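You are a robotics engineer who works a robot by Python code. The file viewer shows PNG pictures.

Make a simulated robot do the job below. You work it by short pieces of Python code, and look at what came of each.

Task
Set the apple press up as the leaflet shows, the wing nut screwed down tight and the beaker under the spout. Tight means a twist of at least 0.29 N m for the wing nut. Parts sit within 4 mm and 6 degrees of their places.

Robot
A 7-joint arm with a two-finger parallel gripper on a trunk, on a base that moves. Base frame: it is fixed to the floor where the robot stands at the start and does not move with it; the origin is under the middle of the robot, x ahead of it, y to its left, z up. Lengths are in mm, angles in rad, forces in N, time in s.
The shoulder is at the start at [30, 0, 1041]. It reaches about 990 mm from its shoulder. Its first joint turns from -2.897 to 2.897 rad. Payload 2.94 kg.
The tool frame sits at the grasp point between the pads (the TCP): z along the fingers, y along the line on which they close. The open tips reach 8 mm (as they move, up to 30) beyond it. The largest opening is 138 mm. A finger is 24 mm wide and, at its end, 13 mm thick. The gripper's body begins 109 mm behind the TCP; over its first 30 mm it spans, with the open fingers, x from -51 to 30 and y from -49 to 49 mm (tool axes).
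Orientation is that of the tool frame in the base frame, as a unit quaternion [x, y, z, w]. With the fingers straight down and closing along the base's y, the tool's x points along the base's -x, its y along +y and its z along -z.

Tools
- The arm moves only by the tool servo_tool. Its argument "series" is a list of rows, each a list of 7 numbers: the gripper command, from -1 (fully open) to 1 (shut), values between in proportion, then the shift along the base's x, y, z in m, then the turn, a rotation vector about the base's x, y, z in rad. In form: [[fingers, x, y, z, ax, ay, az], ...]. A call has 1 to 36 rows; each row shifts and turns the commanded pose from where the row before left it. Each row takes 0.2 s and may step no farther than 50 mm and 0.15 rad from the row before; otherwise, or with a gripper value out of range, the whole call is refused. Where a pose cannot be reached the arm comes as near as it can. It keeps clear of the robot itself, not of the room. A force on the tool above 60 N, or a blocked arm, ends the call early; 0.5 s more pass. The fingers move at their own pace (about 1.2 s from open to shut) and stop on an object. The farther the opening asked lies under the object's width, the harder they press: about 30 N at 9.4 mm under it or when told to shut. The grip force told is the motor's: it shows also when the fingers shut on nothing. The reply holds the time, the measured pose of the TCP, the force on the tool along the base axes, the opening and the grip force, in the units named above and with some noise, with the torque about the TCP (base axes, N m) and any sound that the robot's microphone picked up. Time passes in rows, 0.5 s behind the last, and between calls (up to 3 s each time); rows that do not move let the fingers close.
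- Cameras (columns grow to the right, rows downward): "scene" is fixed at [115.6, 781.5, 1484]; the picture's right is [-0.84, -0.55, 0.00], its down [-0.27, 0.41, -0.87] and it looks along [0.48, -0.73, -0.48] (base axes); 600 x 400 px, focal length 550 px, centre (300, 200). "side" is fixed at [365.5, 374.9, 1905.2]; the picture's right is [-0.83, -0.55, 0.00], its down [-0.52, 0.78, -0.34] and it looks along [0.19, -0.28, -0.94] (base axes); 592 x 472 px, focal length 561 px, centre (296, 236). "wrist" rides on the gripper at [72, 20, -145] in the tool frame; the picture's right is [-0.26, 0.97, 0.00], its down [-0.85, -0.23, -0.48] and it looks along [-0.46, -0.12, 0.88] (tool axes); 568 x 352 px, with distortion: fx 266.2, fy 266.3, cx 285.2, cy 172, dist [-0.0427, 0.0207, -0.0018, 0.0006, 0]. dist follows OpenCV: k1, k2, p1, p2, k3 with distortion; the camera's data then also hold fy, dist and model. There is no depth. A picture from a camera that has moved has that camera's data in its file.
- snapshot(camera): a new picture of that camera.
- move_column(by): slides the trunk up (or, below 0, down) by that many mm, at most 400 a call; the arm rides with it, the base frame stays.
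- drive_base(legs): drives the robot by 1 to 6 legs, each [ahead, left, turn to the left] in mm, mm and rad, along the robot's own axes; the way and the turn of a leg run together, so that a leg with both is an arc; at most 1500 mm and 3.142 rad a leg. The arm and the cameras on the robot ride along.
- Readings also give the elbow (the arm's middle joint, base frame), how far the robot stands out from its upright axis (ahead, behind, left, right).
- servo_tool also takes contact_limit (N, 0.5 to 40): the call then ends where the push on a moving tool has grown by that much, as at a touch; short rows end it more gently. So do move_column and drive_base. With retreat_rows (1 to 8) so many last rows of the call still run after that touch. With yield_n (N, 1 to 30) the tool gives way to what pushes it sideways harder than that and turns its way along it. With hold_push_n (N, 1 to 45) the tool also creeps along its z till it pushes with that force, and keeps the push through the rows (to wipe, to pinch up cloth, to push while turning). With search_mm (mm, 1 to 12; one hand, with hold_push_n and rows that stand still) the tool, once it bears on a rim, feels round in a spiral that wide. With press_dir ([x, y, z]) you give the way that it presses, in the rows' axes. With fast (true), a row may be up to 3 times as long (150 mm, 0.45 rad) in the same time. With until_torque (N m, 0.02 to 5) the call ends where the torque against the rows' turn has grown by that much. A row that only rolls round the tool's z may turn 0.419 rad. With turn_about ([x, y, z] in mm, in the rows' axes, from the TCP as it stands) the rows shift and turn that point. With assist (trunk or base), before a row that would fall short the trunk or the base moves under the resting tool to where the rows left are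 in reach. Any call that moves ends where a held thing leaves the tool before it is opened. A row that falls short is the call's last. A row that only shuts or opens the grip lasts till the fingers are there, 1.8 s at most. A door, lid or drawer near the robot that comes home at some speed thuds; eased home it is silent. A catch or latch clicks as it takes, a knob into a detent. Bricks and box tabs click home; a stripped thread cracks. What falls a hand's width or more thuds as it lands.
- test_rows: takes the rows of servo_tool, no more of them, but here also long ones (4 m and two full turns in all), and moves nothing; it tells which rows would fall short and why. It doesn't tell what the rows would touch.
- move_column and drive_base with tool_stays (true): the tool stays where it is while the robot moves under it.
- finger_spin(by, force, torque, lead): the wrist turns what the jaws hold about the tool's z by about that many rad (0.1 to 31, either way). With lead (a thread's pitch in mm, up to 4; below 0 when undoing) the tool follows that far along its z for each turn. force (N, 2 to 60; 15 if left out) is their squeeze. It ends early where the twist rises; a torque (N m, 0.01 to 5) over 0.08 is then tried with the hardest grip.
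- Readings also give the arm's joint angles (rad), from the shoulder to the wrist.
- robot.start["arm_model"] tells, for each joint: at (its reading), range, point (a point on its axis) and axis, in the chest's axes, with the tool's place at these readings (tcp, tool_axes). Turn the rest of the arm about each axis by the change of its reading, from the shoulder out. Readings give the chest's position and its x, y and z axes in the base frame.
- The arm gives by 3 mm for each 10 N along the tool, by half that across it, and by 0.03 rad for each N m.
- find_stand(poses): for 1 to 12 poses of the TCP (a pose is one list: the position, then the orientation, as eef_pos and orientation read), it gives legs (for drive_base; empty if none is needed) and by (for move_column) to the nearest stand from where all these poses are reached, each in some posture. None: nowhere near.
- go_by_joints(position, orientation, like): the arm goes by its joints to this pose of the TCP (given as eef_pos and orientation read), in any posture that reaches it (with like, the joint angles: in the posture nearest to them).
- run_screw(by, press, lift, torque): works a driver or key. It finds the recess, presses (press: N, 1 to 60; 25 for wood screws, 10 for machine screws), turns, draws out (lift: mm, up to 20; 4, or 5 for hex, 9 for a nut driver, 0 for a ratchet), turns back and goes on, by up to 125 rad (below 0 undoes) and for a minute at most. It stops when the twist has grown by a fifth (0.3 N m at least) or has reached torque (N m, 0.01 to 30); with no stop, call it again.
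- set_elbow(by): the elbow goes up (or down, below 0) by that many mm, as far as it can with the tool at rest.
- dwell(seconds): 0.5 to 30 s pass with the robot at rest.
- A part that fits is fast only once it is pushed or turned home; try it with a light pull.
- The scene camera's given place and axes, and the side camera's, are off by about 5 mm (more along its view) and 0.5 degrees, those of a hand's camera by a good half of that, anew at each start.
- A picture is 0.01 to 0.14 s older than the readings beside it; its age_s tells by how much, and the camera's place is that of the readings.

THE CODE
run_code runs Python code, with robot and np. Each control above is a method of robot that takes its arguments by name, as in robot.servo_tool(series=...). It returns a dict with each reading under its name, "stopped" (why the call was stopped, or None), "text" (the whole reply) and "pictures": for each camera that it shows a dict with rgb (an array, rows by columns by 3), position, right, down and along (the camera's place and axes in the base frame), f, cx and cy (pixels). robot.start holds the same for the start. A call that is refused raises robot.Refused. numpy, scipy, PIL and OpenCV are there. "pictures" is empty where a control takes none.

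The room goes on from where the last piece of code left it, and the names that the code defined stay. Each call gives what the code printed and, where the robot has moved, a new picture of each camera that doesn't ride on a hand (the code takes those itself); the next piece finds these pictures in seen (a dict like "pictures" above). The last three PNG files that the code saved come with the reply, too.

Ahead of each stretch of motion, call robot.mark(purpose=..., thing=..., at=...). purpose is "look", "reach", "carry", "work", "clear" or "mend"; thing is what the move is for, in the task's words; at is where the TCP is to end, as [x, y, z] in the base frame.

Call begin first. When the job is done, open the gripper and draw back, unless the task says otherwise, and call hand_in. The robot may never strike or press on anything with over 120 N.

Request:
begin()

```text
The code runs in /workdir/runs/start0.
time: 0.0
eef_pos: [388.7, -184.3, 1176.1]
orientation: [0.0, 1.0, 0.0, 0.0]
force: [0.2, -0.2, 0.3]
moment: [-0.01, 0.01, 0.0]
opening: 137.9
gripper_force: 0.1
joint angles: [0.337, 0.061, -0.143, 1.461, 0.009, 1.621, -0.48]
elbow: [81.9, -22.5, 1397.9]
trunk travel left (down, up): [-261.0, 193.0]
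robot x, y, heading: [-2.7, 2.0, -0.004]
stands out: [441.0, 283.0, 283.0, 283.0]
chest position: [-0.9, -0.6, 1041.2]
chest axes: [[1.0, 0.0, 0.0], [0.0, 1.0, 0.0], [0.0, 0.0, 1.0]]
at 0 s; pictures: scene, side
```

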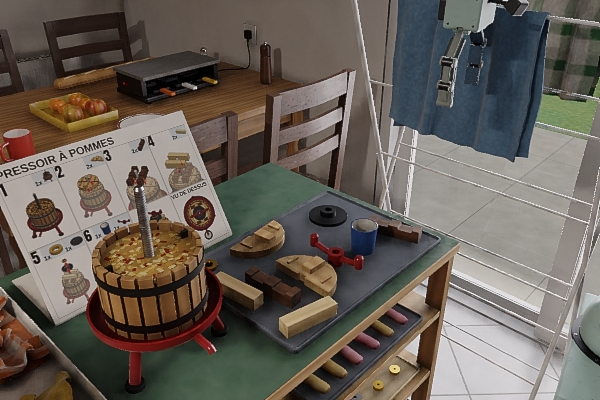

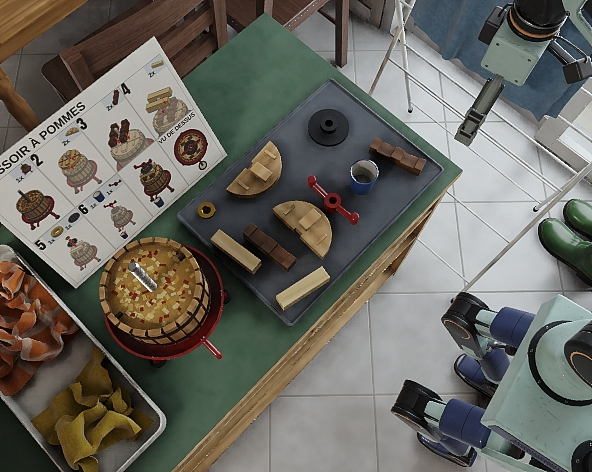

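```python
import cv2, os, json
from PIL import Image
print(robot.start.keys())
print(robot.start['arm_model'])
P=robot.start['pictures']
for k,v in P.items():
    print(k,{a:(b if a!='rgb' else b.shape) for a,b in v.items()})
def crop(img,box,s,name):
    im=Image.fromarray(img).crop(box)
    im=im.resize((int(im.width*s),int(im.height*s)),Image.LANCZOS); im.save(name); 
crop(P['scene']['rgb'],(0,100,260,340),5,'a.png')
crop(P['side']['rgb'],(0,30,250,300),5,'b.png')
w=robot.snapshot(camera='wrist')
print(w['text'])
crop(w['pictures']['wrist']['rgb'],(0,0,568,352),2,'c.png')
```

```text
dict_keys(['stopped', 'text', 'time', 'eef_pos', 'orientation', 'force', 'moment', 'opening', 'gripper_force', 'joint angles', 'elbow', 'trunk travel left (down, up)', 'robot x, y, heading', 'stands out', 'chest position', 'chest axes', 'pictures', 'arm_model'])
{'at': [0.33755, 0.06091, -0.14347, 1.46084, 0.00873, 1.62054, -0.48049], 'range': [[-2.86234, 2.86234], [-1.46608, 2.05949], [-2.56563, 2.56563], [0.03491, 2.56563], [-2.86234, 2.86234], [-2.00713, 2.00713], [-3.00197, 3.00197]], 'point': [[30.0, 0.0, -140.0], [30.0, 0.0, 0.0], [36.2, -2.2, 107.8], [80.9, -23.1, 357.3], [178.7, -73.7, 397.0], [389.5, -183.6, 408.8], [389.5, -183.6, 338.8]], 'axis': [[0.0, 0.0, -1.0], [0.3312, 0.9436, 0.0], [0.0574, -0.0201, 0.9981], [0.4625, 0.8866, -0.0087], [0.8857, -0.4616, 0.0497], [0.4622, 0.8868, 0.0], [0.0, 0.0, -1.0]], 'slides': [False, False, False, False, False, False, False], 'tcp': [389.5, -183.6, 136.8], 'tool_axes': [[-1.0, 0.0, 0.0], [0.0, 1.0, 0.0], [0.0, 0.0, -1.0]]}
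scene {'position': array([ 115.6,  781.5, 1484. ]), 'right': array([-0.8368, -0.5475,  0.    ]), 'down': array([-0.2654,  0.4057, -0.8746]), 'along': array([ 0.4788, -0.7319, -0.4848]), 'f': 549.5, 'cx': 300.0, 'cy': 200.0, 'age_s': 0.076, 'rgb': (400, 600, 3)}
wrist {'position': array([ 317.3, -162.4, 1323.1]), 'right': array([0.2629, 0.9649, 0.0016]), 'down': array([ 0.8484, -0.2319,  0.476 ]), 'along': array([ 0.4595, -0.1238, -0.8795]), 'f': 266.2, 'cx': 285.2, 'cy': 172.0, 'fy': 266.3, 'dist': array([-0.0427,  0.0207, -0.0018,  0.0006,  0.    ]), 'model': 'radial', 'age_s': 0.043, 'rgb': (352, 568, 3)}
side {'position': array([ 365.5,  374.9, 1905.2]), 'right': array([-0.8336, -0.5523,  0.    ]), 'down': array([-0.5201,  0.7849, -0.3368]), 'along': array([ 0.186 , -0.2808, -0.9416]), 'f': 560.7, 'cx': 296.0, 'cy': 236.0, 'age_s': 0.068, 'rgb': (472, 592, 3)}
taken
at 0 s; pictures: a.png, b.png, c.png
```

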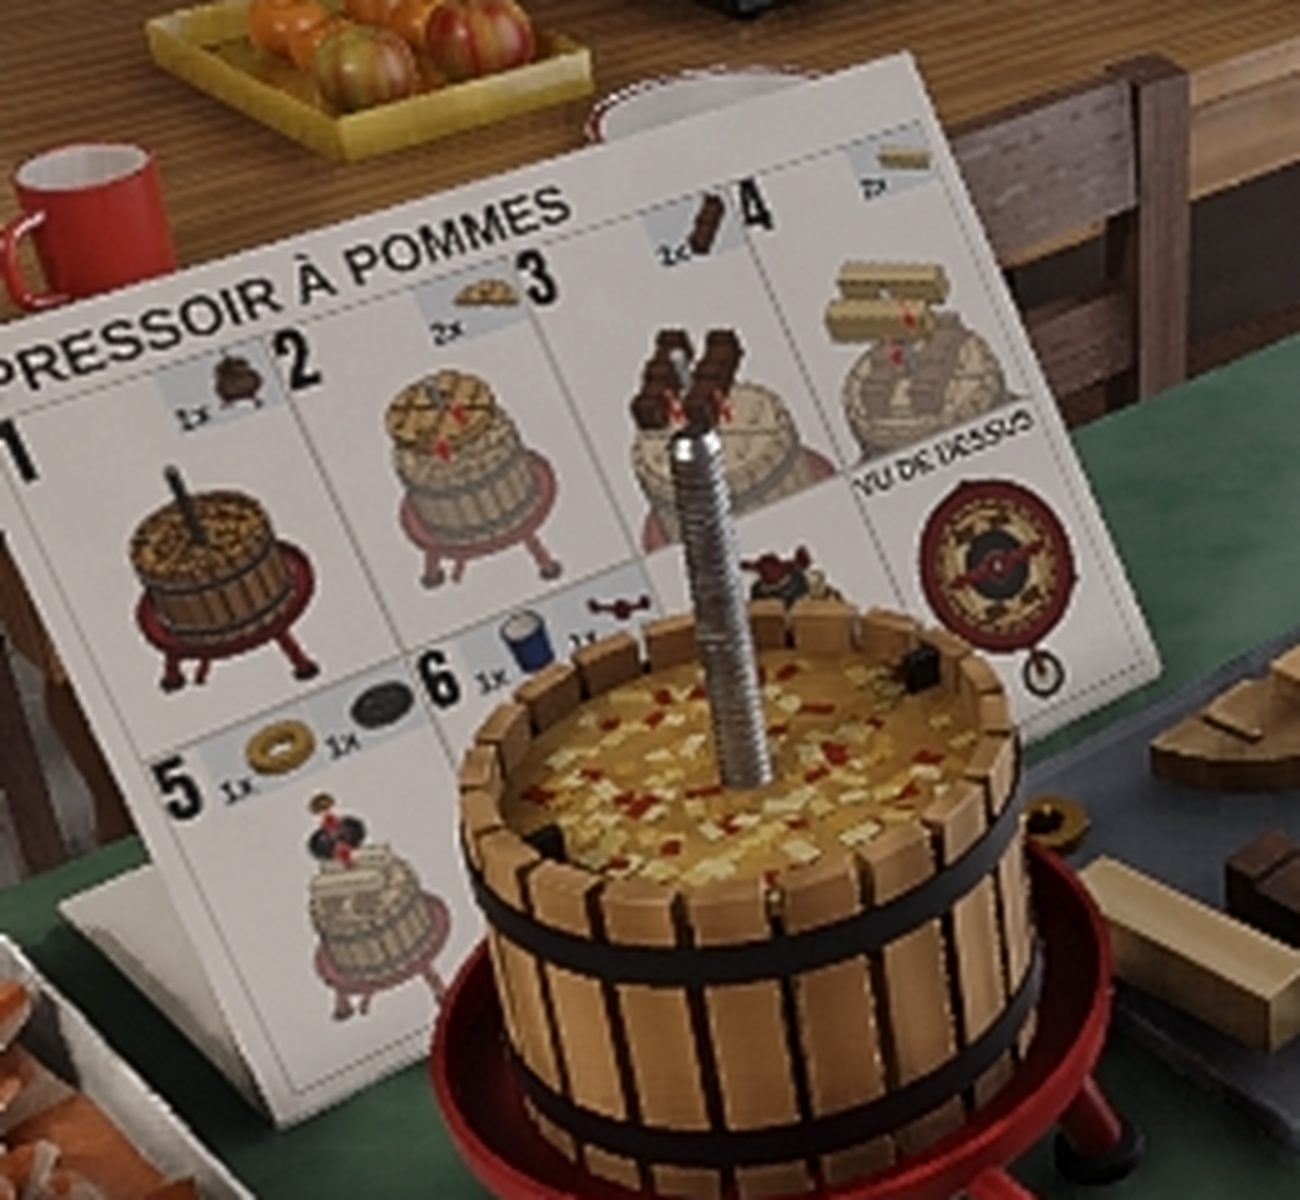

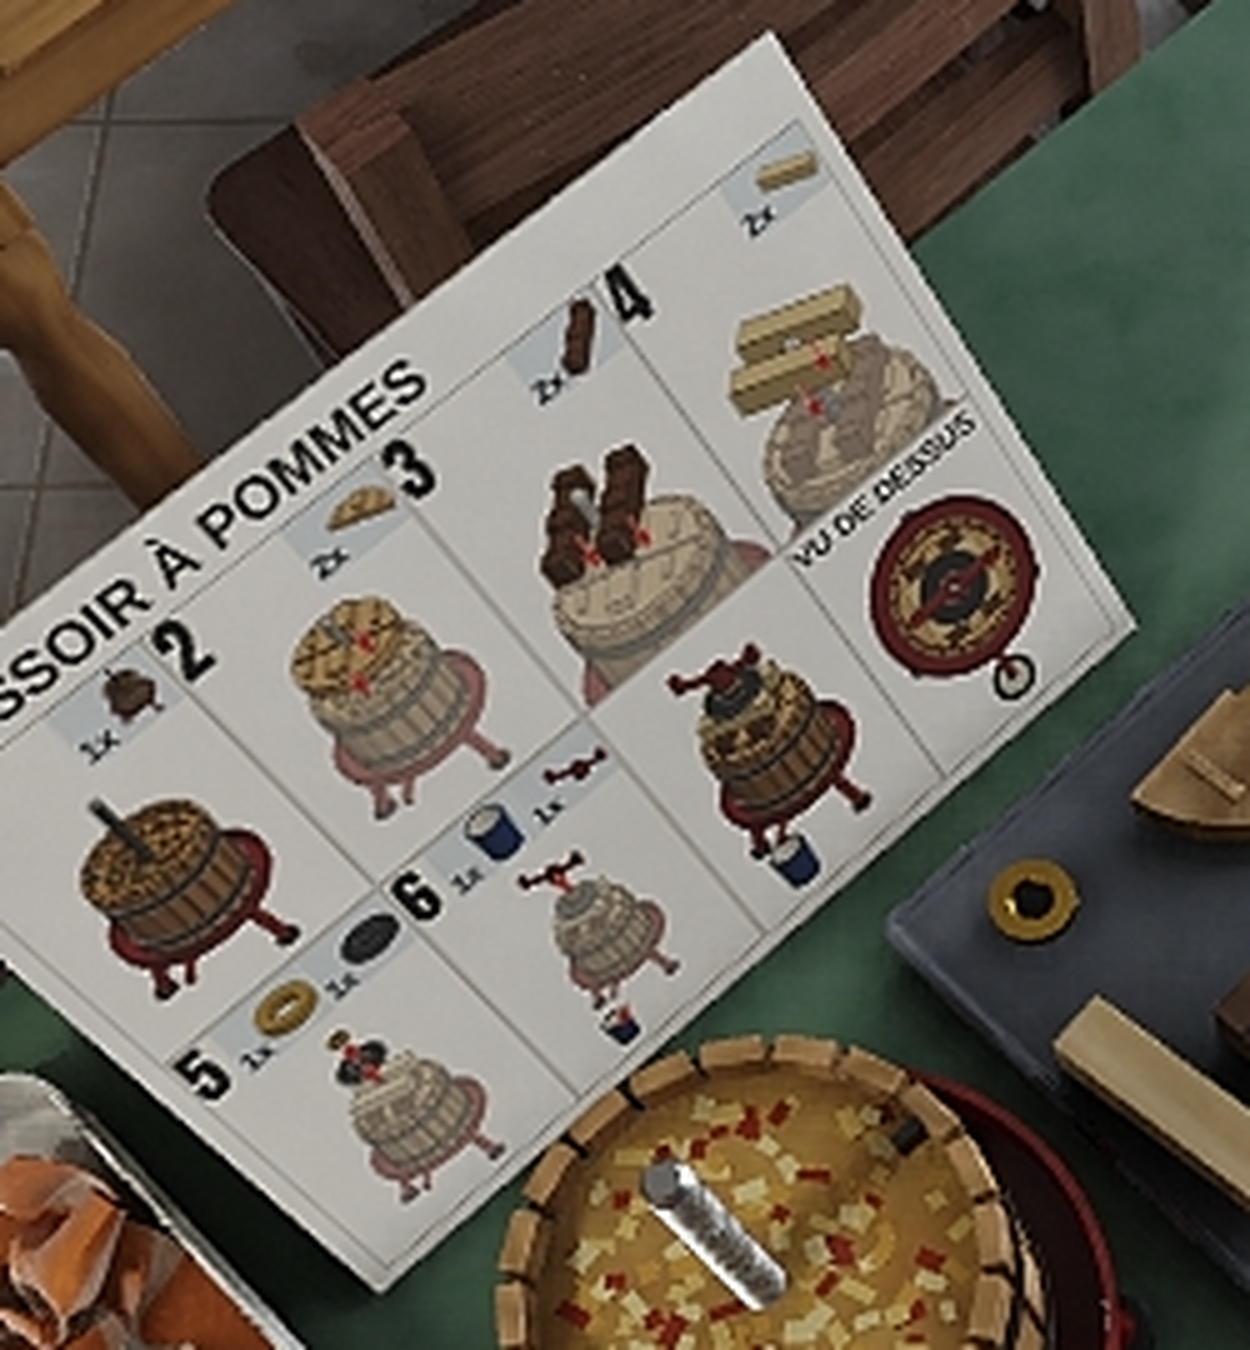

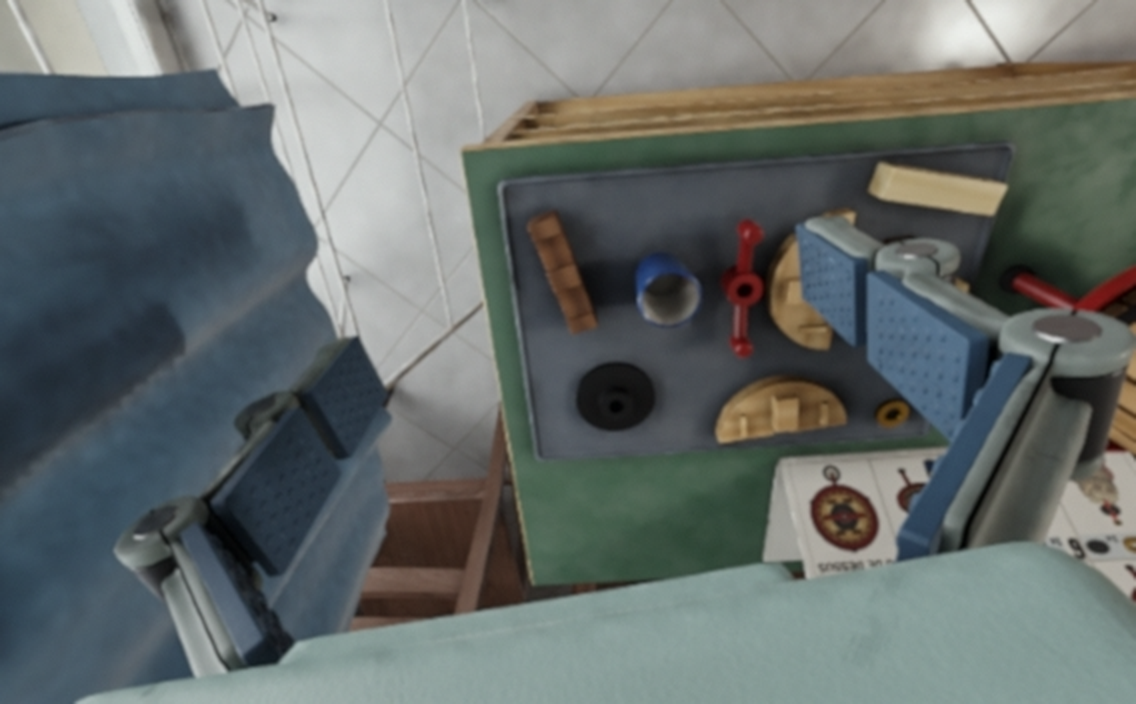

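```python
def avg(cam,n=8):
    L=[];
    for i in range(n):
        p=robot.snapshot(camera=cam)['pictures'][cam]; L.append(p['rgb'].astype(np.float32))
    p=dict(p); p['rgb']=np.clip(np.mean(L,0)+.5,0,255).astype(np.uint8); p['std']=np.std(L,0).mean()
    return p
S0={c:avg(c,10) for c in ['scene','side','wrist']}
print([S0[c]['std'] for c in S0])
def gcrop(img,box,s,name,step=10,gamma=1.0):
    from PIL import ImageDraw
    if gamma!=1: img=(255*(img/255.)**gamma).astype(np.uint8)
    im=Image.fromarray(img).crop(box)
    im=im.resize((int(im.width*s),int(im.height*s)),Image.BICUBIC)
    d=ImageDraw.Draw(im)
    if step:
      for x in range((box[0]//step+1)*step,box[2],step):
        X=(x-box[0]+.5)*s; d.line([(X,0),(X,8)],fill=(255,255,0)); d.text((X+2,8),str(x),fill=(255,255,0))
        for y in range((box[1]//step+1)*step,box[3],step):
            Y=(y-box[1]+.5)*s; d.point([(X,Y),(X+1,Y),(X-1,Y),(X,Y+1),(X,Y-1)],fill=(0,255,255))
      for y in range((box[1]//step+1)*step,box[3],step):
        Y=(y-box[1]+.5)*s; d.line([(0,Y),(8,Y)],fill=(255,255,0)); d.text((10,Y-4),str(y),fill=(255,255,0))
    im.save(name); return im
gcrop(S0['side']['rgb'],(170,70,460,330),5,'a.png',gamma=0.8)
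gcrop(S0['scene']['rgb'],(190,180,450,360),6,'b.png',gamma=0.8)
gcrop(S0['side']['rgb'],(85,225,245,380),8,'c.png',gamma=0.8)
```

```text
[np.float32(0.7043895), np.float32(0.7040516), np.float32(4.3456306)]
at 0 s; pictures: a.png, b.png, c.png
```

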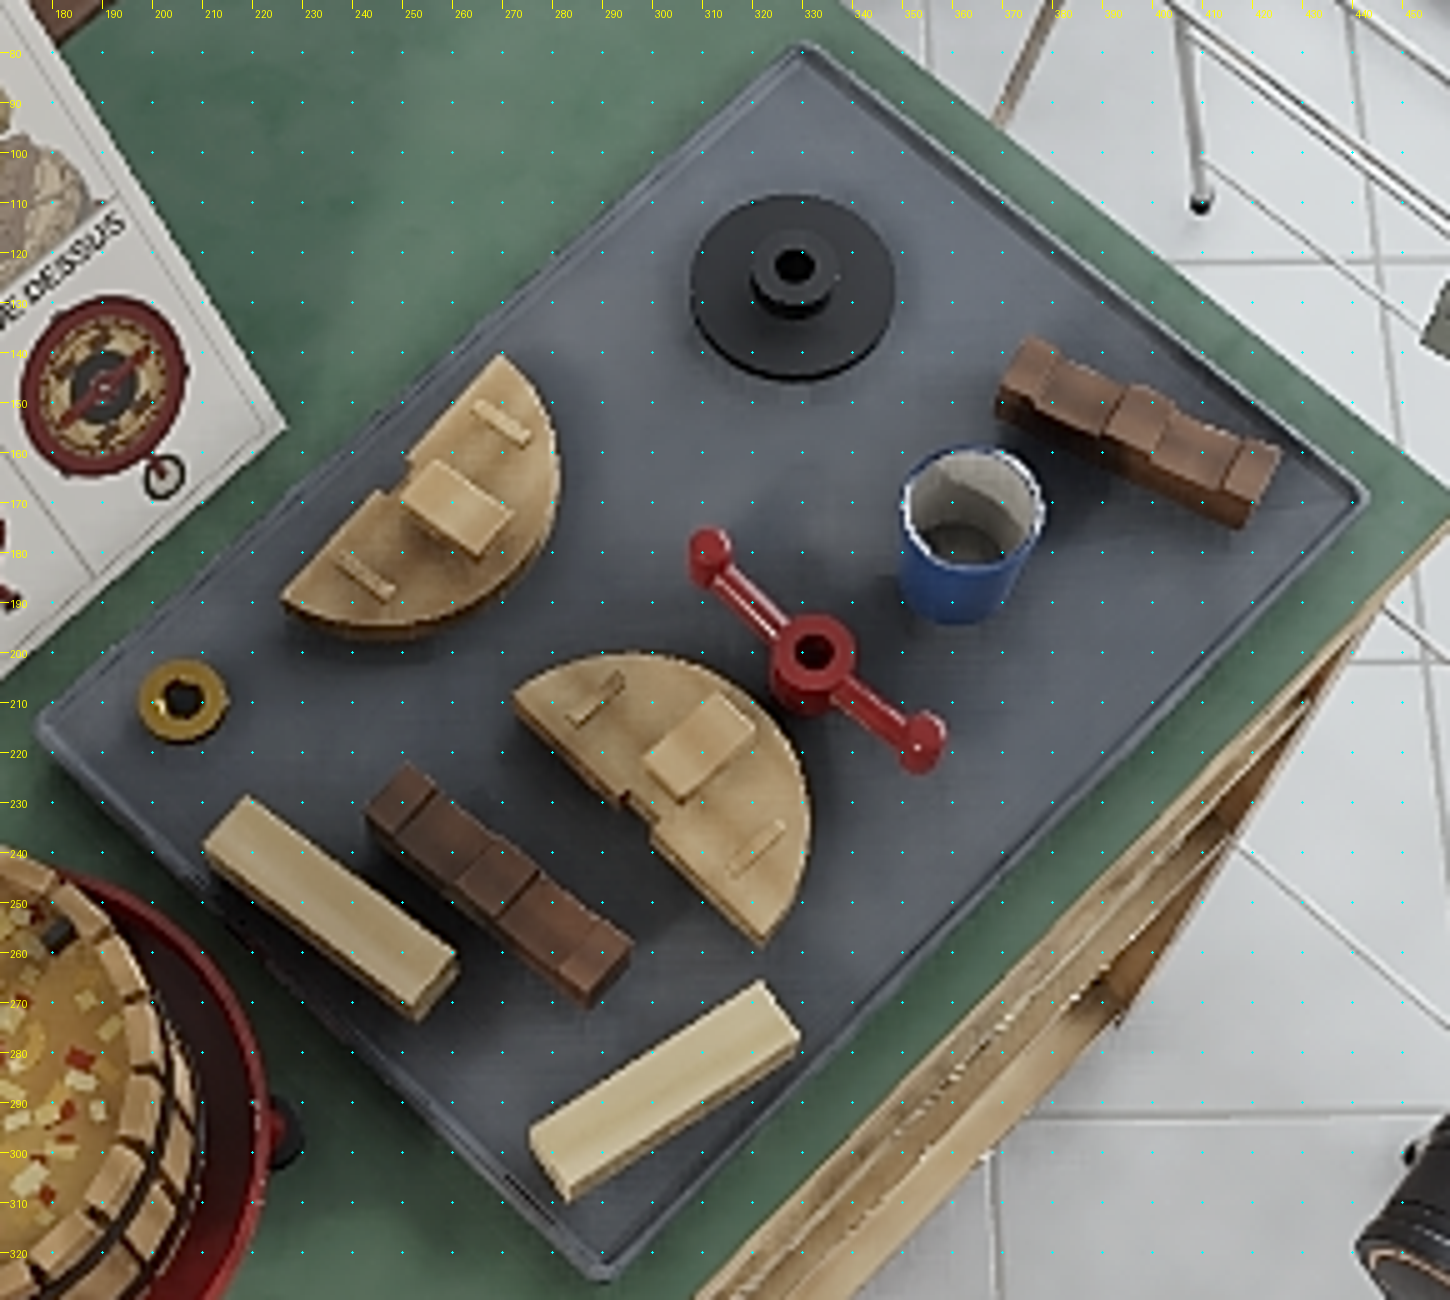

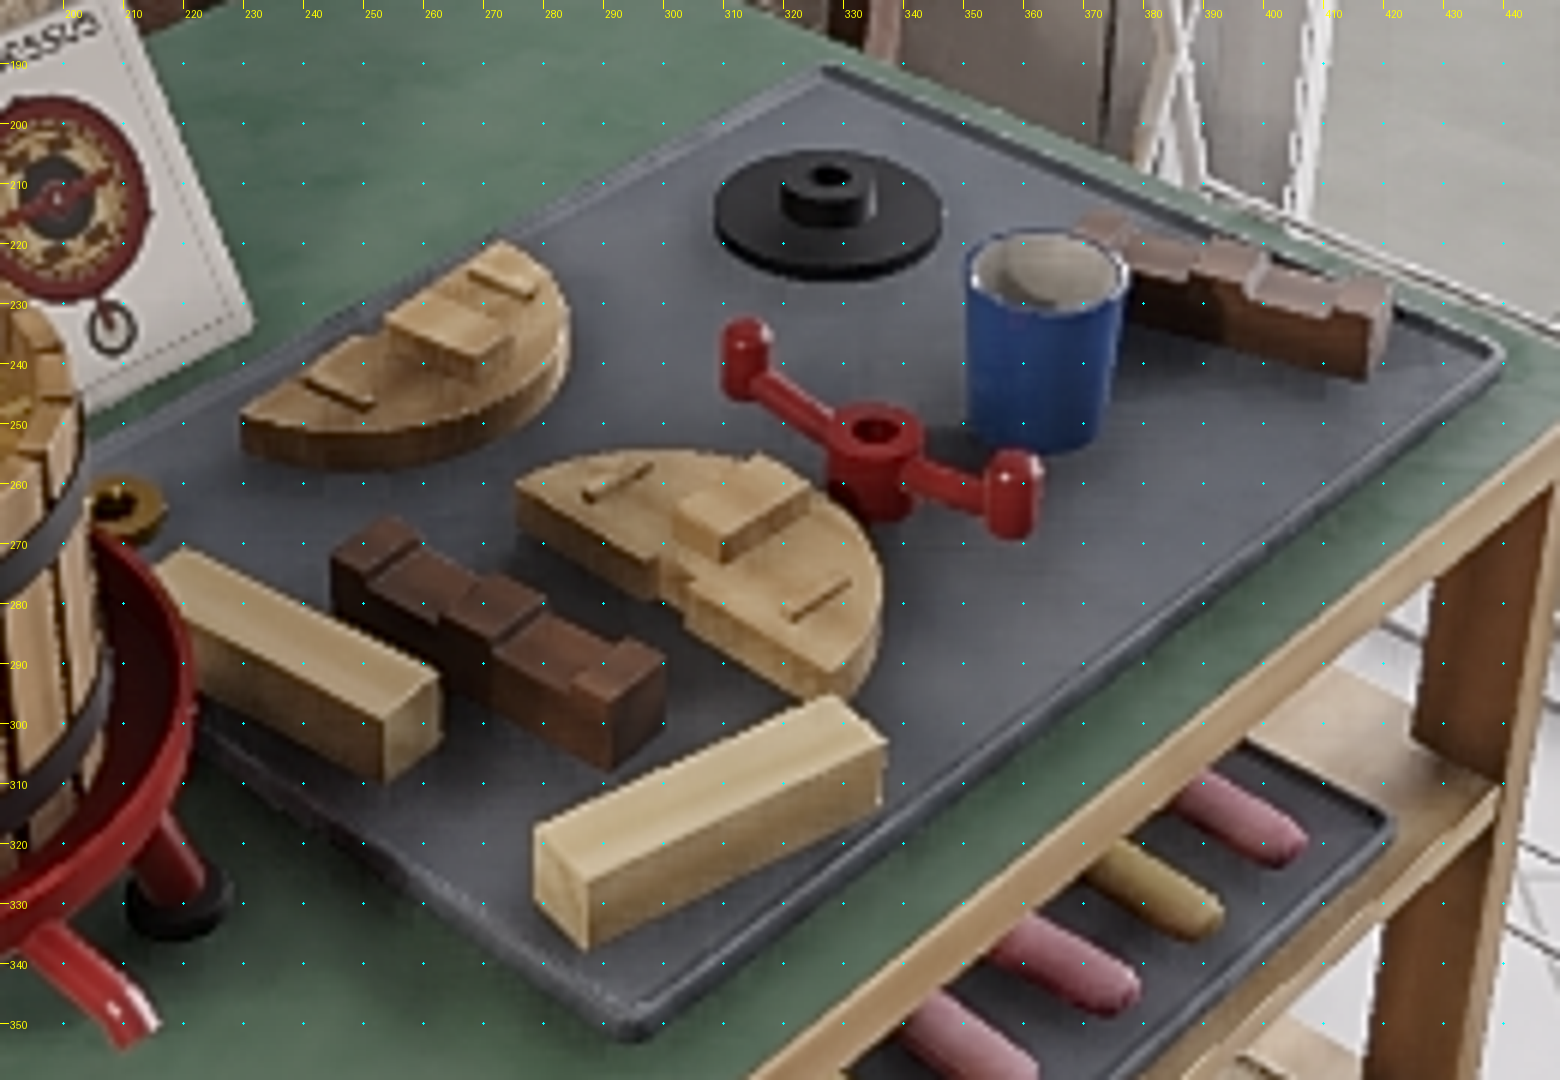

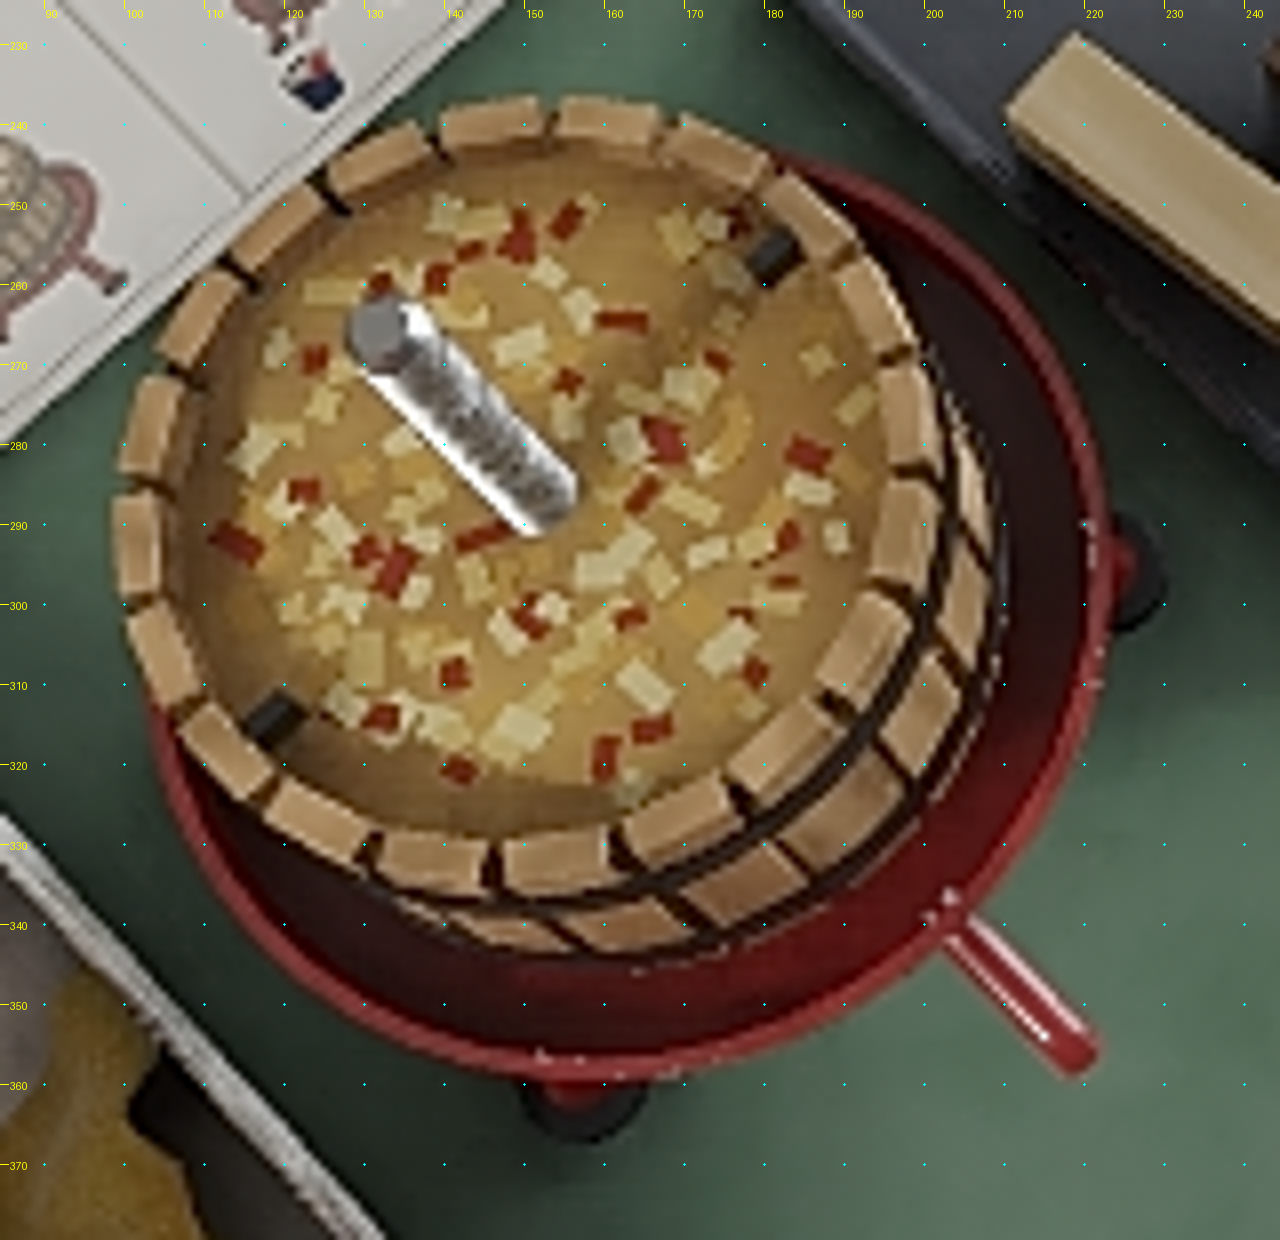

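```python
gcrop(S0['scene']['rgb'],(70,175,240,400),6,'a.png',gamma=0.8)
gcrop(S0['wrist']['rgb'],(225,55,568,300),5,'b.png',gamma=0.8)
# rectified leaflet
def rect(img,src,W,H):
    M=cv2.getPerspectiveTransform(np.float32(src),np.float32([[0,0],[W,0],[W,H],[0,H]]))
    return cv2.warpPerspective(img,M,(W,H),flags=cv2.INTER_CUBIC)
Image.fromarray(rect(S0['side']['rgb'],[[-31.5,189],[154,36],[227,155],[76.5,288]],1600,1130)).save('c.png')
```

```text
at 0 s; pictures: a.png, b.png, c.png
```

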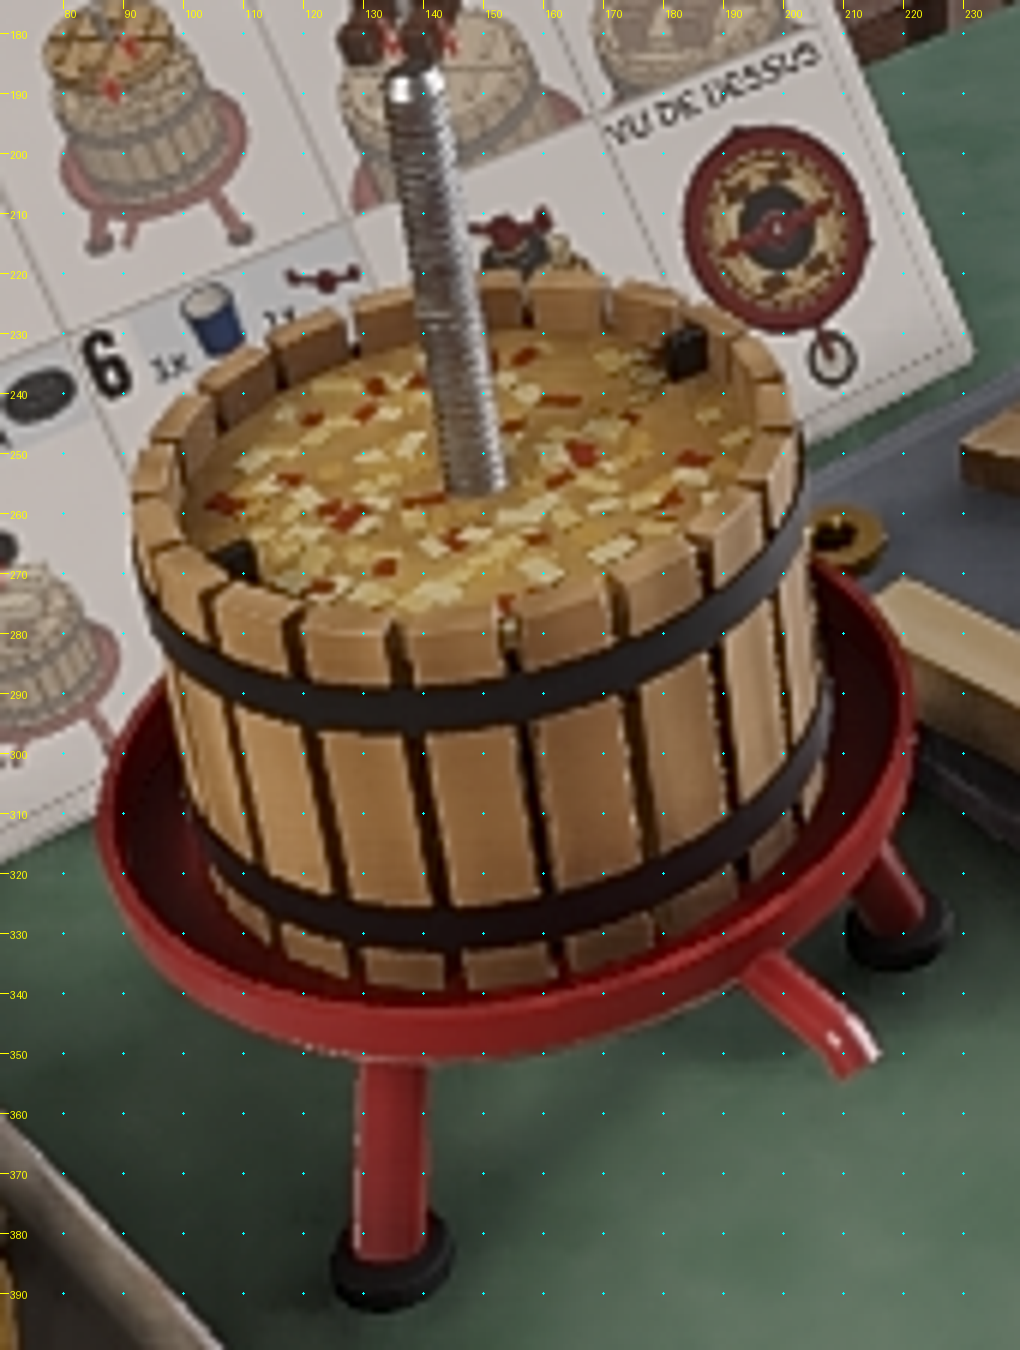

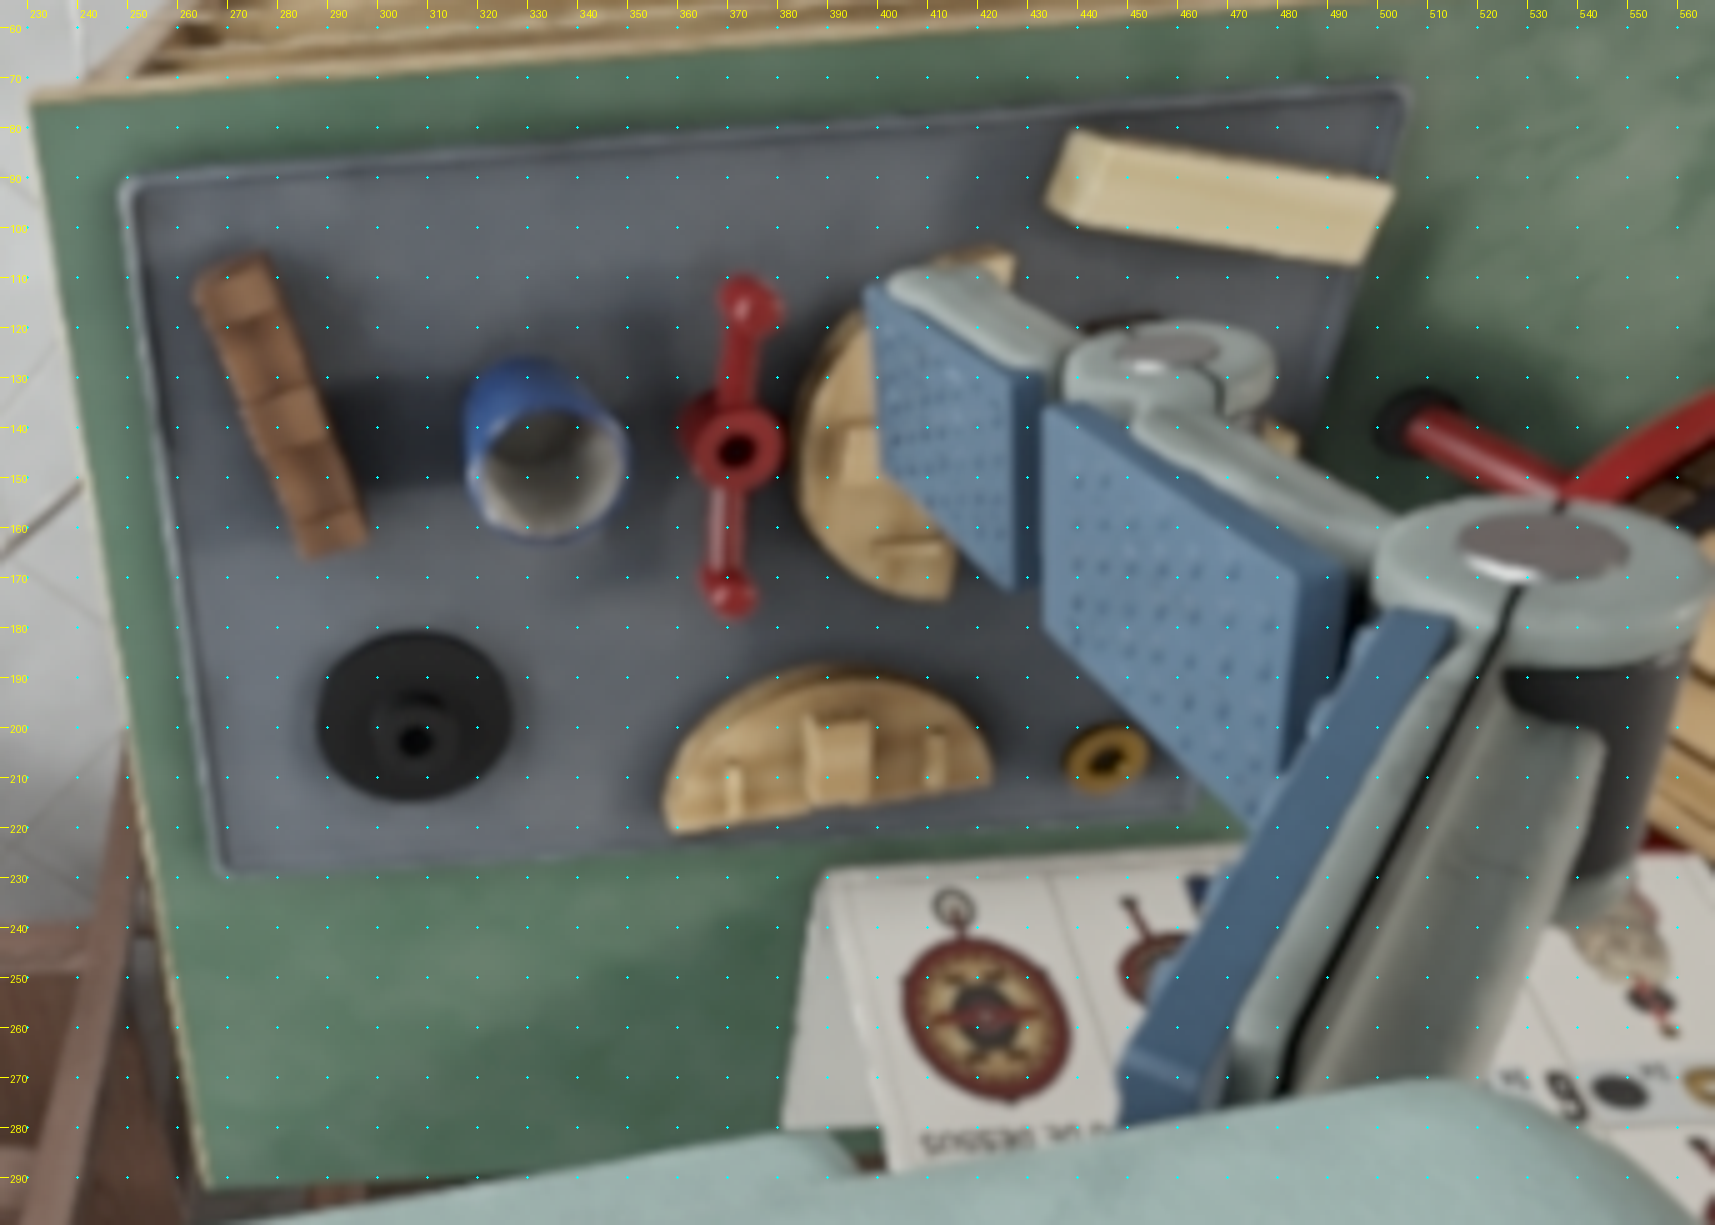

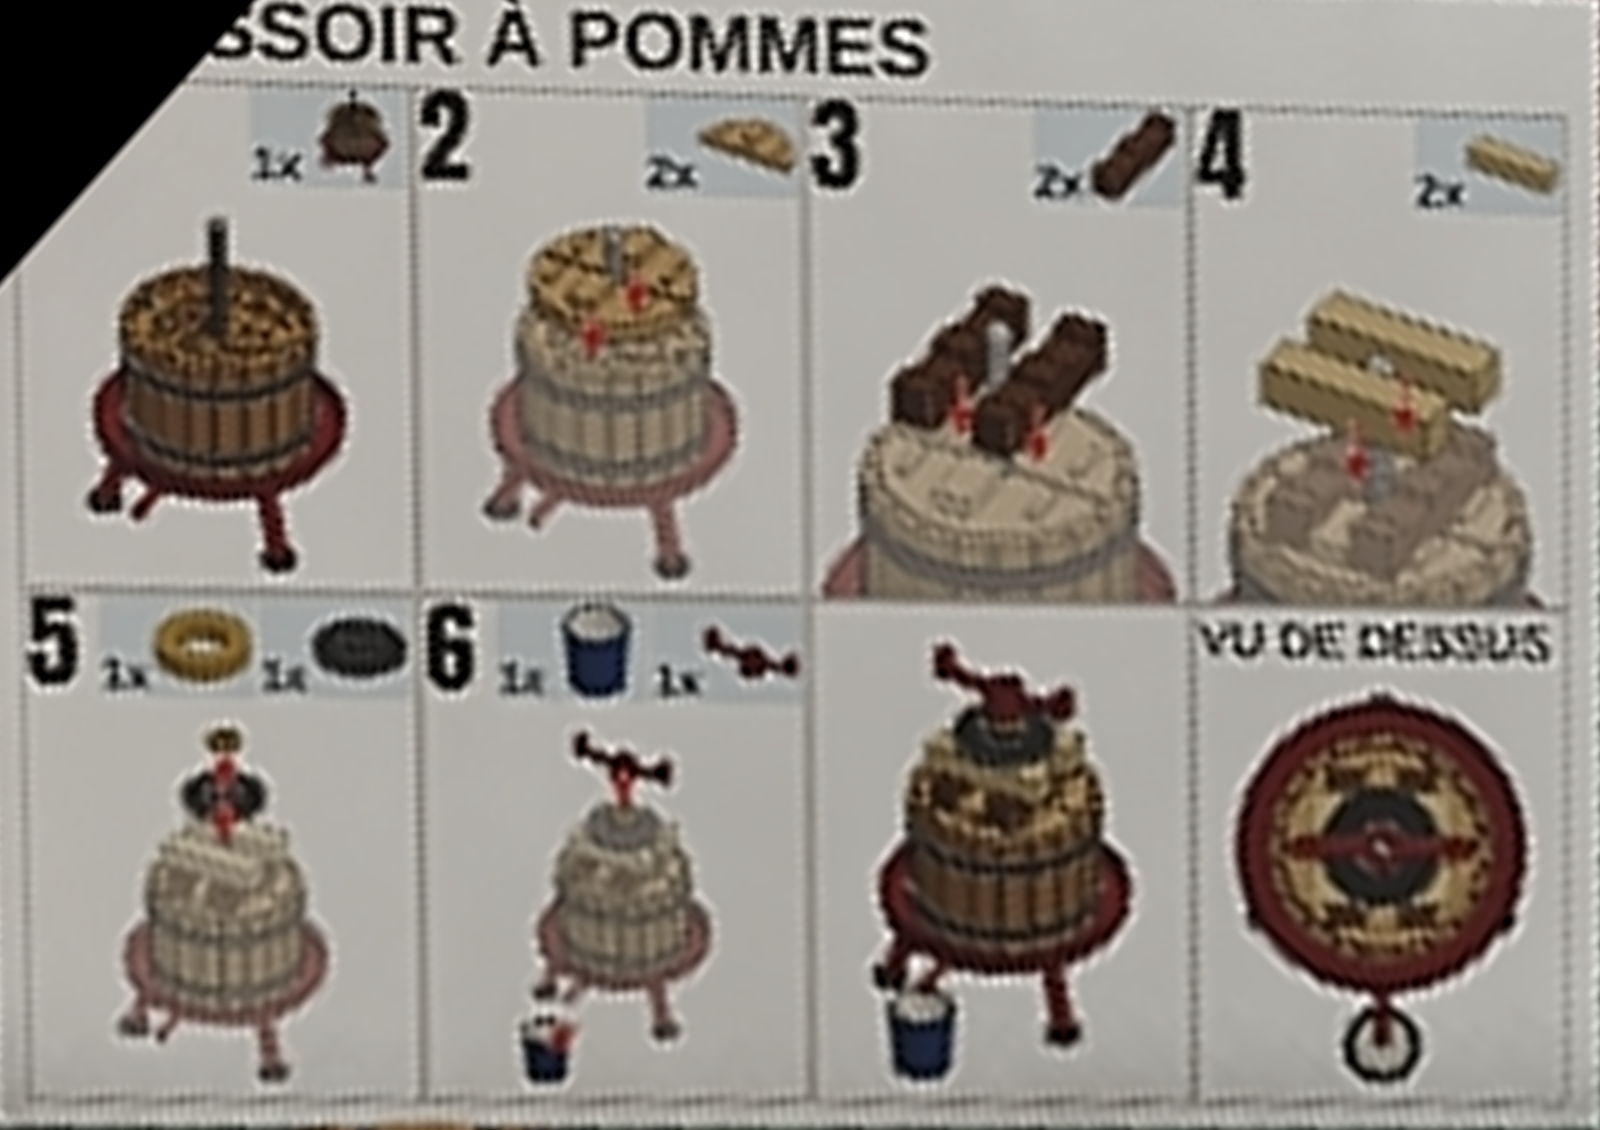

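```python
from scipy.spatial.transform import Rotation as Rot
from scipy.optimize import least_squares
def camR(c):
    R=np.array([c['right'],c['down'],c['along']],float)
    U,_,V=np.linalg.svd(R); return U@V
def proj(c,X):
    X=np.atleast_2d(np.array(X,float)); Y=(X-c['position'])@camR(c).T
    x=Y[:,0]/Y[:,2]; y=Y[:,1]/Y[:,2]
    if 'dist' in c:
        k1,k2,p1,p2,k3=c['dist']; r2=x*x+y*y; g=1+k1*r2+k2*r2*r2+k3*r2**3
        x,y=x*g+2*p1*x*y+p2*(r2+2*x*x), y*g+p1*(r2+2*y*y)+2*p2*x*y
    return np.stack([c['f']*x+c['cx'],c.get('fy',c['f'])*y+c['cy']],1)
def ray(c,uv):
    K=np.array([[c['f'],0,c['cx']],[0,c.get('fy',c['f']),c['cy']],[0,0,1]])
    n=cv2.undistortPoints(np.array([[uv]],float),K,np.array(c.get('dist',np.zeros(5)),float))[0,0]
    d=camR(c).T@np.array([n[0],n[1],1]); return d/np.linalg.norm(d)
def onz(c,uv,z):
    d=ray(c,uv); return c['position']+d*(z-c['position'][2])/d[2]
def tri(obs):
    A=np.zeros((3,3));b=np.zeros(3)
    for c,uv in obs:
        d=ray(c,uv);M=np.eye(3)-np.outer(d,d);A+=M;b+=M@c['position']
    X=np.linalg.solve(A,b)
    r=least_squares(lambda X:np.concatenate([proj(c,X)[0]-uv for c,uv in obs]),X)
    return r.x,r.fun
def cp(o,s): return lambda X,Y:(X/s+o[0]-.5,Y/s+o[1]-.5)
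sd=cp((170,70),5); sc=cp((190,180),6); wr=cp((225,55),5); sd2=cp((85,225),8); sc2=cp((70,175),6)
OBS={
'iron':dict(side=sd(795,265),scene=sc(830,177),wrist=wr(414,740)),
'nut':dict(side=sd(815,652),scene=sc(875,430),wrist=wr(736,451)),
'beaker':dict(side=sd(973,507),scene=sc(1047,270),wrist=wr(552,475)),
'washer':dict(side=sd(183,699),scene=sc(118,502),wrist=wr(1107,762)),
'A1':dict(side=sd(501,355),scene=sc(503,241),wrist=wr(672,833)),
'A2':dict(side=sd(282,597),scene=sc(241,416),wrist=wr(992,784)),
'B1':dict(side=sd(513,693),scene=sc(516,484),wrist=wr(948,600)),
'B2':dict(side=sd(762,938),scene=sc(833,672),wrist=wr(1015,256)),
'L1a':dict(side=sd(761,981),scene=sc(835,694)),
'L1b':dict(side=sd(801,1036),scene=sc(887,741)),
'L1c':dict(side=sd(567,1188),scene=sc(586,877),wrist=wr(1395,187)),
'L1d':dict(side=sd(529,1130),scene=sc(534,826),wrist=wr(1357,266)),
'L2a':dict(side=sd(247,796),scene=sc(186,549)),
'L2b':dict(side=sd(456,953),scene=sc(438,676)),
'L2c':dict(side=sd(413,1004),scene=sc(383,713)),
'D1a':dict(side=sd(408,762),scene=sc(388,515)),
'D1b':dict(side=sd(633,943),scene=sc(665,657)),
'D1c':dict(side=sd(590,993),scene=sc(612,697)),
'D1d':dict(side=sd(364,808),scene=sc(331,549)),
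'D2a':dict(side=sd(1030,336),scene=sc(1102,208),wrist=wr(305,560)),
'D2b':dict(side=sd(1282,452),scene=sc(1392,284),wrist=wr(197,290)),
'D2c':dict(side=sd(1253,503),scene=sc(1372,316),wrist=wr(272,272)),
'T1':dict(side=sd(803,44),scene=sc(828,66),wrist=wr(222,875)),
'T2':dict(side=sd(1366,495),scene=sc(1502,351),wrist=wr(124,186)),
'T3':dict(side=sd(603,1276),scene=sc(635,1026),wrist=wr(1408,90)),
'spTop':dict(side=sd2(377,333),scene=sc2(414,78)),
'spBase':dict(side=sd2(540,497),scene=sc2(476,478)),
'lug1':dict(side=sd2(775,250),scene=sc2(686,332)),
'lug2':dict(side=sd2(270,718),scene=sc2(232,548)),
'spout':dict(side=sd2(1078,1055),scene=sc2(858,1062)),
'knob1':dict(side=sd(710,548),scene=sc(746,330),wrist=wr(732,598)),
'knob2':dict(side=sd(925,733),scene=sc(1016,465),wrist=wr(756,310)),
'red1':dict(side=sd2(622,321),scene=sc2(557,401)),
'red2':dict(side=sd2(808,455),scene=sc2(694,459)),
'red3':dict(side=sd2(236,545),scene=sc2(220,504)),
'red4':dict(side=sd2(455,675),scene=sc2(385,567)),
}
np.set_printoptions(precision=1,suppress=True,linewidth=160)
for k,o in OBS.items():
    X,r=tri([(S0[c],np.array(uv)) for c,uv in o.items()]); print(k,X,r)
def adj(c,p):
    c=dict(c); R=camR(c)@Rot.from_rotvec(p[3:6]).as_matrix().T
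    c['position']=c['position']+p[:3]; c['right'],c['down'],c['along']=R; return c
names=list(OBS); X0=np.array([tri([(S0[c],np.array(uv)) for c,uv in OBS[k].items()])[0] for k in names])
cn=['scene','side','wrist']
def res(p):
    C={c:adj(S0[c],p[6*i:6*i+6]) for i,c in enumerate(cn)}
    X=p[18:].reshape(-1,3); r=[]
    for k,x in zip(names,X):
        for c,uv in OBS[k].items(): r+=list((proj(C[c],x)[0]-uv)/0.5)
    for i,s in enumerate([1,1,.55]):
        r+=list(p[6*i:6*i+3]/(4*s))+list(p[6*i+3:6*i+6]/(0.007*s))
    return np.array(r)
o=least_squares(res,np.r_[np.zeros(18),X0.ravel()],loss='soft_l1',x_scale='jac')
for i in range(3): print(cn[i],o.x[6*i:6*i+3],np.degrees(o.x[6*i+3:6*i+6]).round(2).tolist())
C={c:adj(S0[c],o.x[6*i:6*i+6]) for i,c in enumerate(cn)}
PT={}
for k,oo in OBS.items():
    X,r=tri([(C[c],np.array(uv)) for c,uv in oo.items()]); PT[k]=X; print(k,X,r)
```

```text
iron [ 669.4 -203.9  829.8] [-2.3 -0.4  4.2  1.7  0.8  2. ]
nut [561.4 -49.1 838.9] [-2.2 -0.4  4.2  1.6  0.9  2.1]
beaker [ 535.5 -124.5  873.7] [-2.3 -0.1  4.5  1.4  0.8  2.1]
washer [773.2 107.4 820.4] [-2.  -0.4  2.7  1.2  0.5  1. ]
A1 [753.7 -97.3 827. ] [-2.6 -0.7  3.7  1.5  0.8  1. ]
A2 [764.   50.3 827.8] [-2.6 -0.   3.1  0.8  0.3  0.8]
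B1 [657.3  33.  829.5] [-2.4  0.   3.2  0.9  0.3  1.2]
B2 [513.3  64.2 830.8] [-1.8 -0.6  3.6  1.5  1.   2. ]
L1a [503.   85.1 844.3] [-2.7 -0.1  2.5  0. ]
L1b [478.3  95.7 844.6] [-3.  -0.2  2.8 -0. ]
L1c [519.5 194.  841.5] [-1.7 -0.5  3.2  1.5  1.   2.1]
L1d [545.3 183.5 840.9] [-2.  -0.5  3.   1.2  0.7  1.4]
L2a [718.9 134.  841.4] [-2.7  0.1  2.6  0.2]
L2b [610.7 142.1 842. ] [-3.  -0.   2.8  0.1]
L2c [611.7 169.2 845.6] [-2.8  0.   2.5  0.1]
D1a [672.   86.8 845.2] [-2.7  0.   2.6  0.1]
D1b [553.8 101.1 847. ] [-3.  -0.1  2.8  0.1]
D1c [556.  127.7 848.4] [-2.9 -0.1  2.7  0.1]
D1d [675.  113.2 846.4] [-2.7  0.   2.6  0.1]
D2a [ 562.5 -225.7  839.9] [-1.8 -0.5  4.   1.5  1.   2. ]
D2b [ 444.7 -234.6  841.6] [-2.1 -0.1  5.8  1.4  1.3  3. ]
D2c [ 443.3 -205.9  844.3] [-2.1 -0.3  4.9  1.1  1.1  2.2]
T1 [ 735.1 -315.2  811.2] [-2.4 -0.8  4.1  1.5  0.9  1.2]
T2 [ 406.1 -252.2  816.7] [-1.7 -0.6  5.7  1.3  1.7  2.9]
T3 [492.  212.1 816.1] [-2.1  0.   2.7  0.6  0.4  1.2]
spTop [ 701.4  313.1 1109.5] [-1.9  0.2  1.9  0.2]
spBase [700.6 313.5 991.9] [-2.5  0.2  2.3  0.3]
lug1 [ 688.3  245.3 1005.2] [-2.7  0.2  2.6  0.2]
lug2 [ 712.2  380.9 1005.5] [-2.4  0.3  2.2  0.3]
spout [558.3 340.2 884.4] [-2.1  0.1  1.8  0.1]
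knob1 [620.6 -60.4 851.3] [-2.1 -0.7  4.3  2.2  1.1  2.3]
knob2 [501.8 -38.5 852.8] [-1.7 -0.4  4.5  1.9  1.2  2.8]
red1 [711.1 273.7 990.2] [-2.7  0.2  2.6  0.3]
red2 [659.6 275.2 991.3] [-2.5  0.1  2.4  0.2]
red3 [747.8 357.1 990.9] [-2.8  0.3  2.6  0.4]
red4 [691.8 352.9 990.9] [-2.4  0.2  2.2  0.3]
scene [-0.7  2.5  1.4] [-0.06, 0.07, -0.89]
side [-1.3 -2.6 -2.3] [0.01, -0.05, -0.12]
wrist [0.6 0.  0.2] [-0.04, 0.02, 0.12]
iron [ 660.1 -203.7  836.8] [ 0.1  0.2  0.1  0.2 -0.   0.4]
nut [554.9 -51.  843.1] [-0.1 -0.1  0.3  0.1  0.1  0.1]
beaker [ 529.  -125.7  878.3] [-0.2  0.2  0.1 -0.2 -0.1 -0. ]
washer [764.9 103.8 825.9] [ 0.4 -0.1 -0.3  0.1  0.1  0.1]
A1 [744.  -98.6 833.9] [-0.1 -0.3  0.1  0.1  0.2 -0.2]
A2 [755.4  47.2 833.6] [-0.2  0.3 -0.1 -0.4 -0.2 -0.2]
B1 [650.1  30.3 834.3] [-0.1  0.3 -0.2 -0.4 -0.3 -0.2]
B2 [507.8  61.4 833.6] [ 0.2 -0.3 -0.1  0.2  0.1 -0. ]
L1a [497.1  79.6 842.3] [ 0.2  0.  -0.2  0. ]
L1b [472.5  90.2 842.2] [-0.1 -0.   0.1 -0. ]
L1c [514.6 190.6 843.7] [ 0.3 -0.1  0.1  0.3  0.2  0.4]
L1d [540.2 180.  843.5] [-0.1 -0.1 -0.1 -0.  -0.  -0.2]
L2a [712.5 128.4 842.3] [ 0. -0. -0. -0.]
L2b [605.  136.6 841.5] [-0.2 -0.   0.2  0. ]
L2c [606.1 163.7 845.1] [-0.1 -0.   0.1  0. ]
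D1a [665.7  81.3 845.4] [ 0.1 -0.  -0.1 -0. ]
D1b [548.   95.6 845.7] [-0.2 -0.   0.2  0. ]
D1c [550.3 122.3 847.2] [-0.1 -0.   0.1  0. ]
D1d [668.8 107.7 846.7] [ 0. -0. -0. -0.]
D2a [ 554.9 -225.5  845.7] [ 0.4 -0.  -0.6 -0.1 -0.  -0.2]
D2b [ 439.  -235.2  844.9] [-0.3  0.3  0.5 -0.1 -0.1  0.3]
D2c [ 437.7 -206.7  847.3] [-0.3  0.1 -0.4 -0.3 -0.3 -0.5]
T1 [ 723.9 -312.9  820. ] [ 0.1 -0.1 -0.2 -0.1  0.  -0.2]
T2 [ 400.7 -253.3  818.5] [ 0.  -0.1  0.2  0.1  0.1  0.1]
T3 [487.4 208.8 817.9] [-0.2  0.4 -0.4 -0.6 -0.4 -0.6]
spTop [ 696.2  307.9 1111. ] [ 0.6 -0.1 -0.6 -0.1]
spBase [695.5 308.1 993.2] [ 0. -0. -0. -0.]
lug1 [ 682.9  240.1 1006.4] [-0.1  0.   0.1  0. ]
lug2 [ 707.4  375.3 1007.1] [-0.  0.  0.  0.]
spout [554.2 335.1 883.7] [ 0.2 -0.  -0.2 -0. ]
knob1 [613.1 -62.2 856.5] [ 0.2 -0.4  0.4  0.7  0.4  0.6]
knob2 [496.1 -40.6 856.1] [ 0.3 -0.1  0.3  0.4  0.3  0.5]
red1 [705.6 268.3 991.6] [-0.1  0.   0.1  0. ]
red2 [654.5 269.9 992.2] [ 0. -0. -0. -0.]
red3 [742.5 351.3 992.8] [-0.4  0.   0.3  0. ]
red4 [687.  347.4 992.2] [-0.  0.  0.  0.]
at 0 s; pictures: none, as the robot has not moved
```

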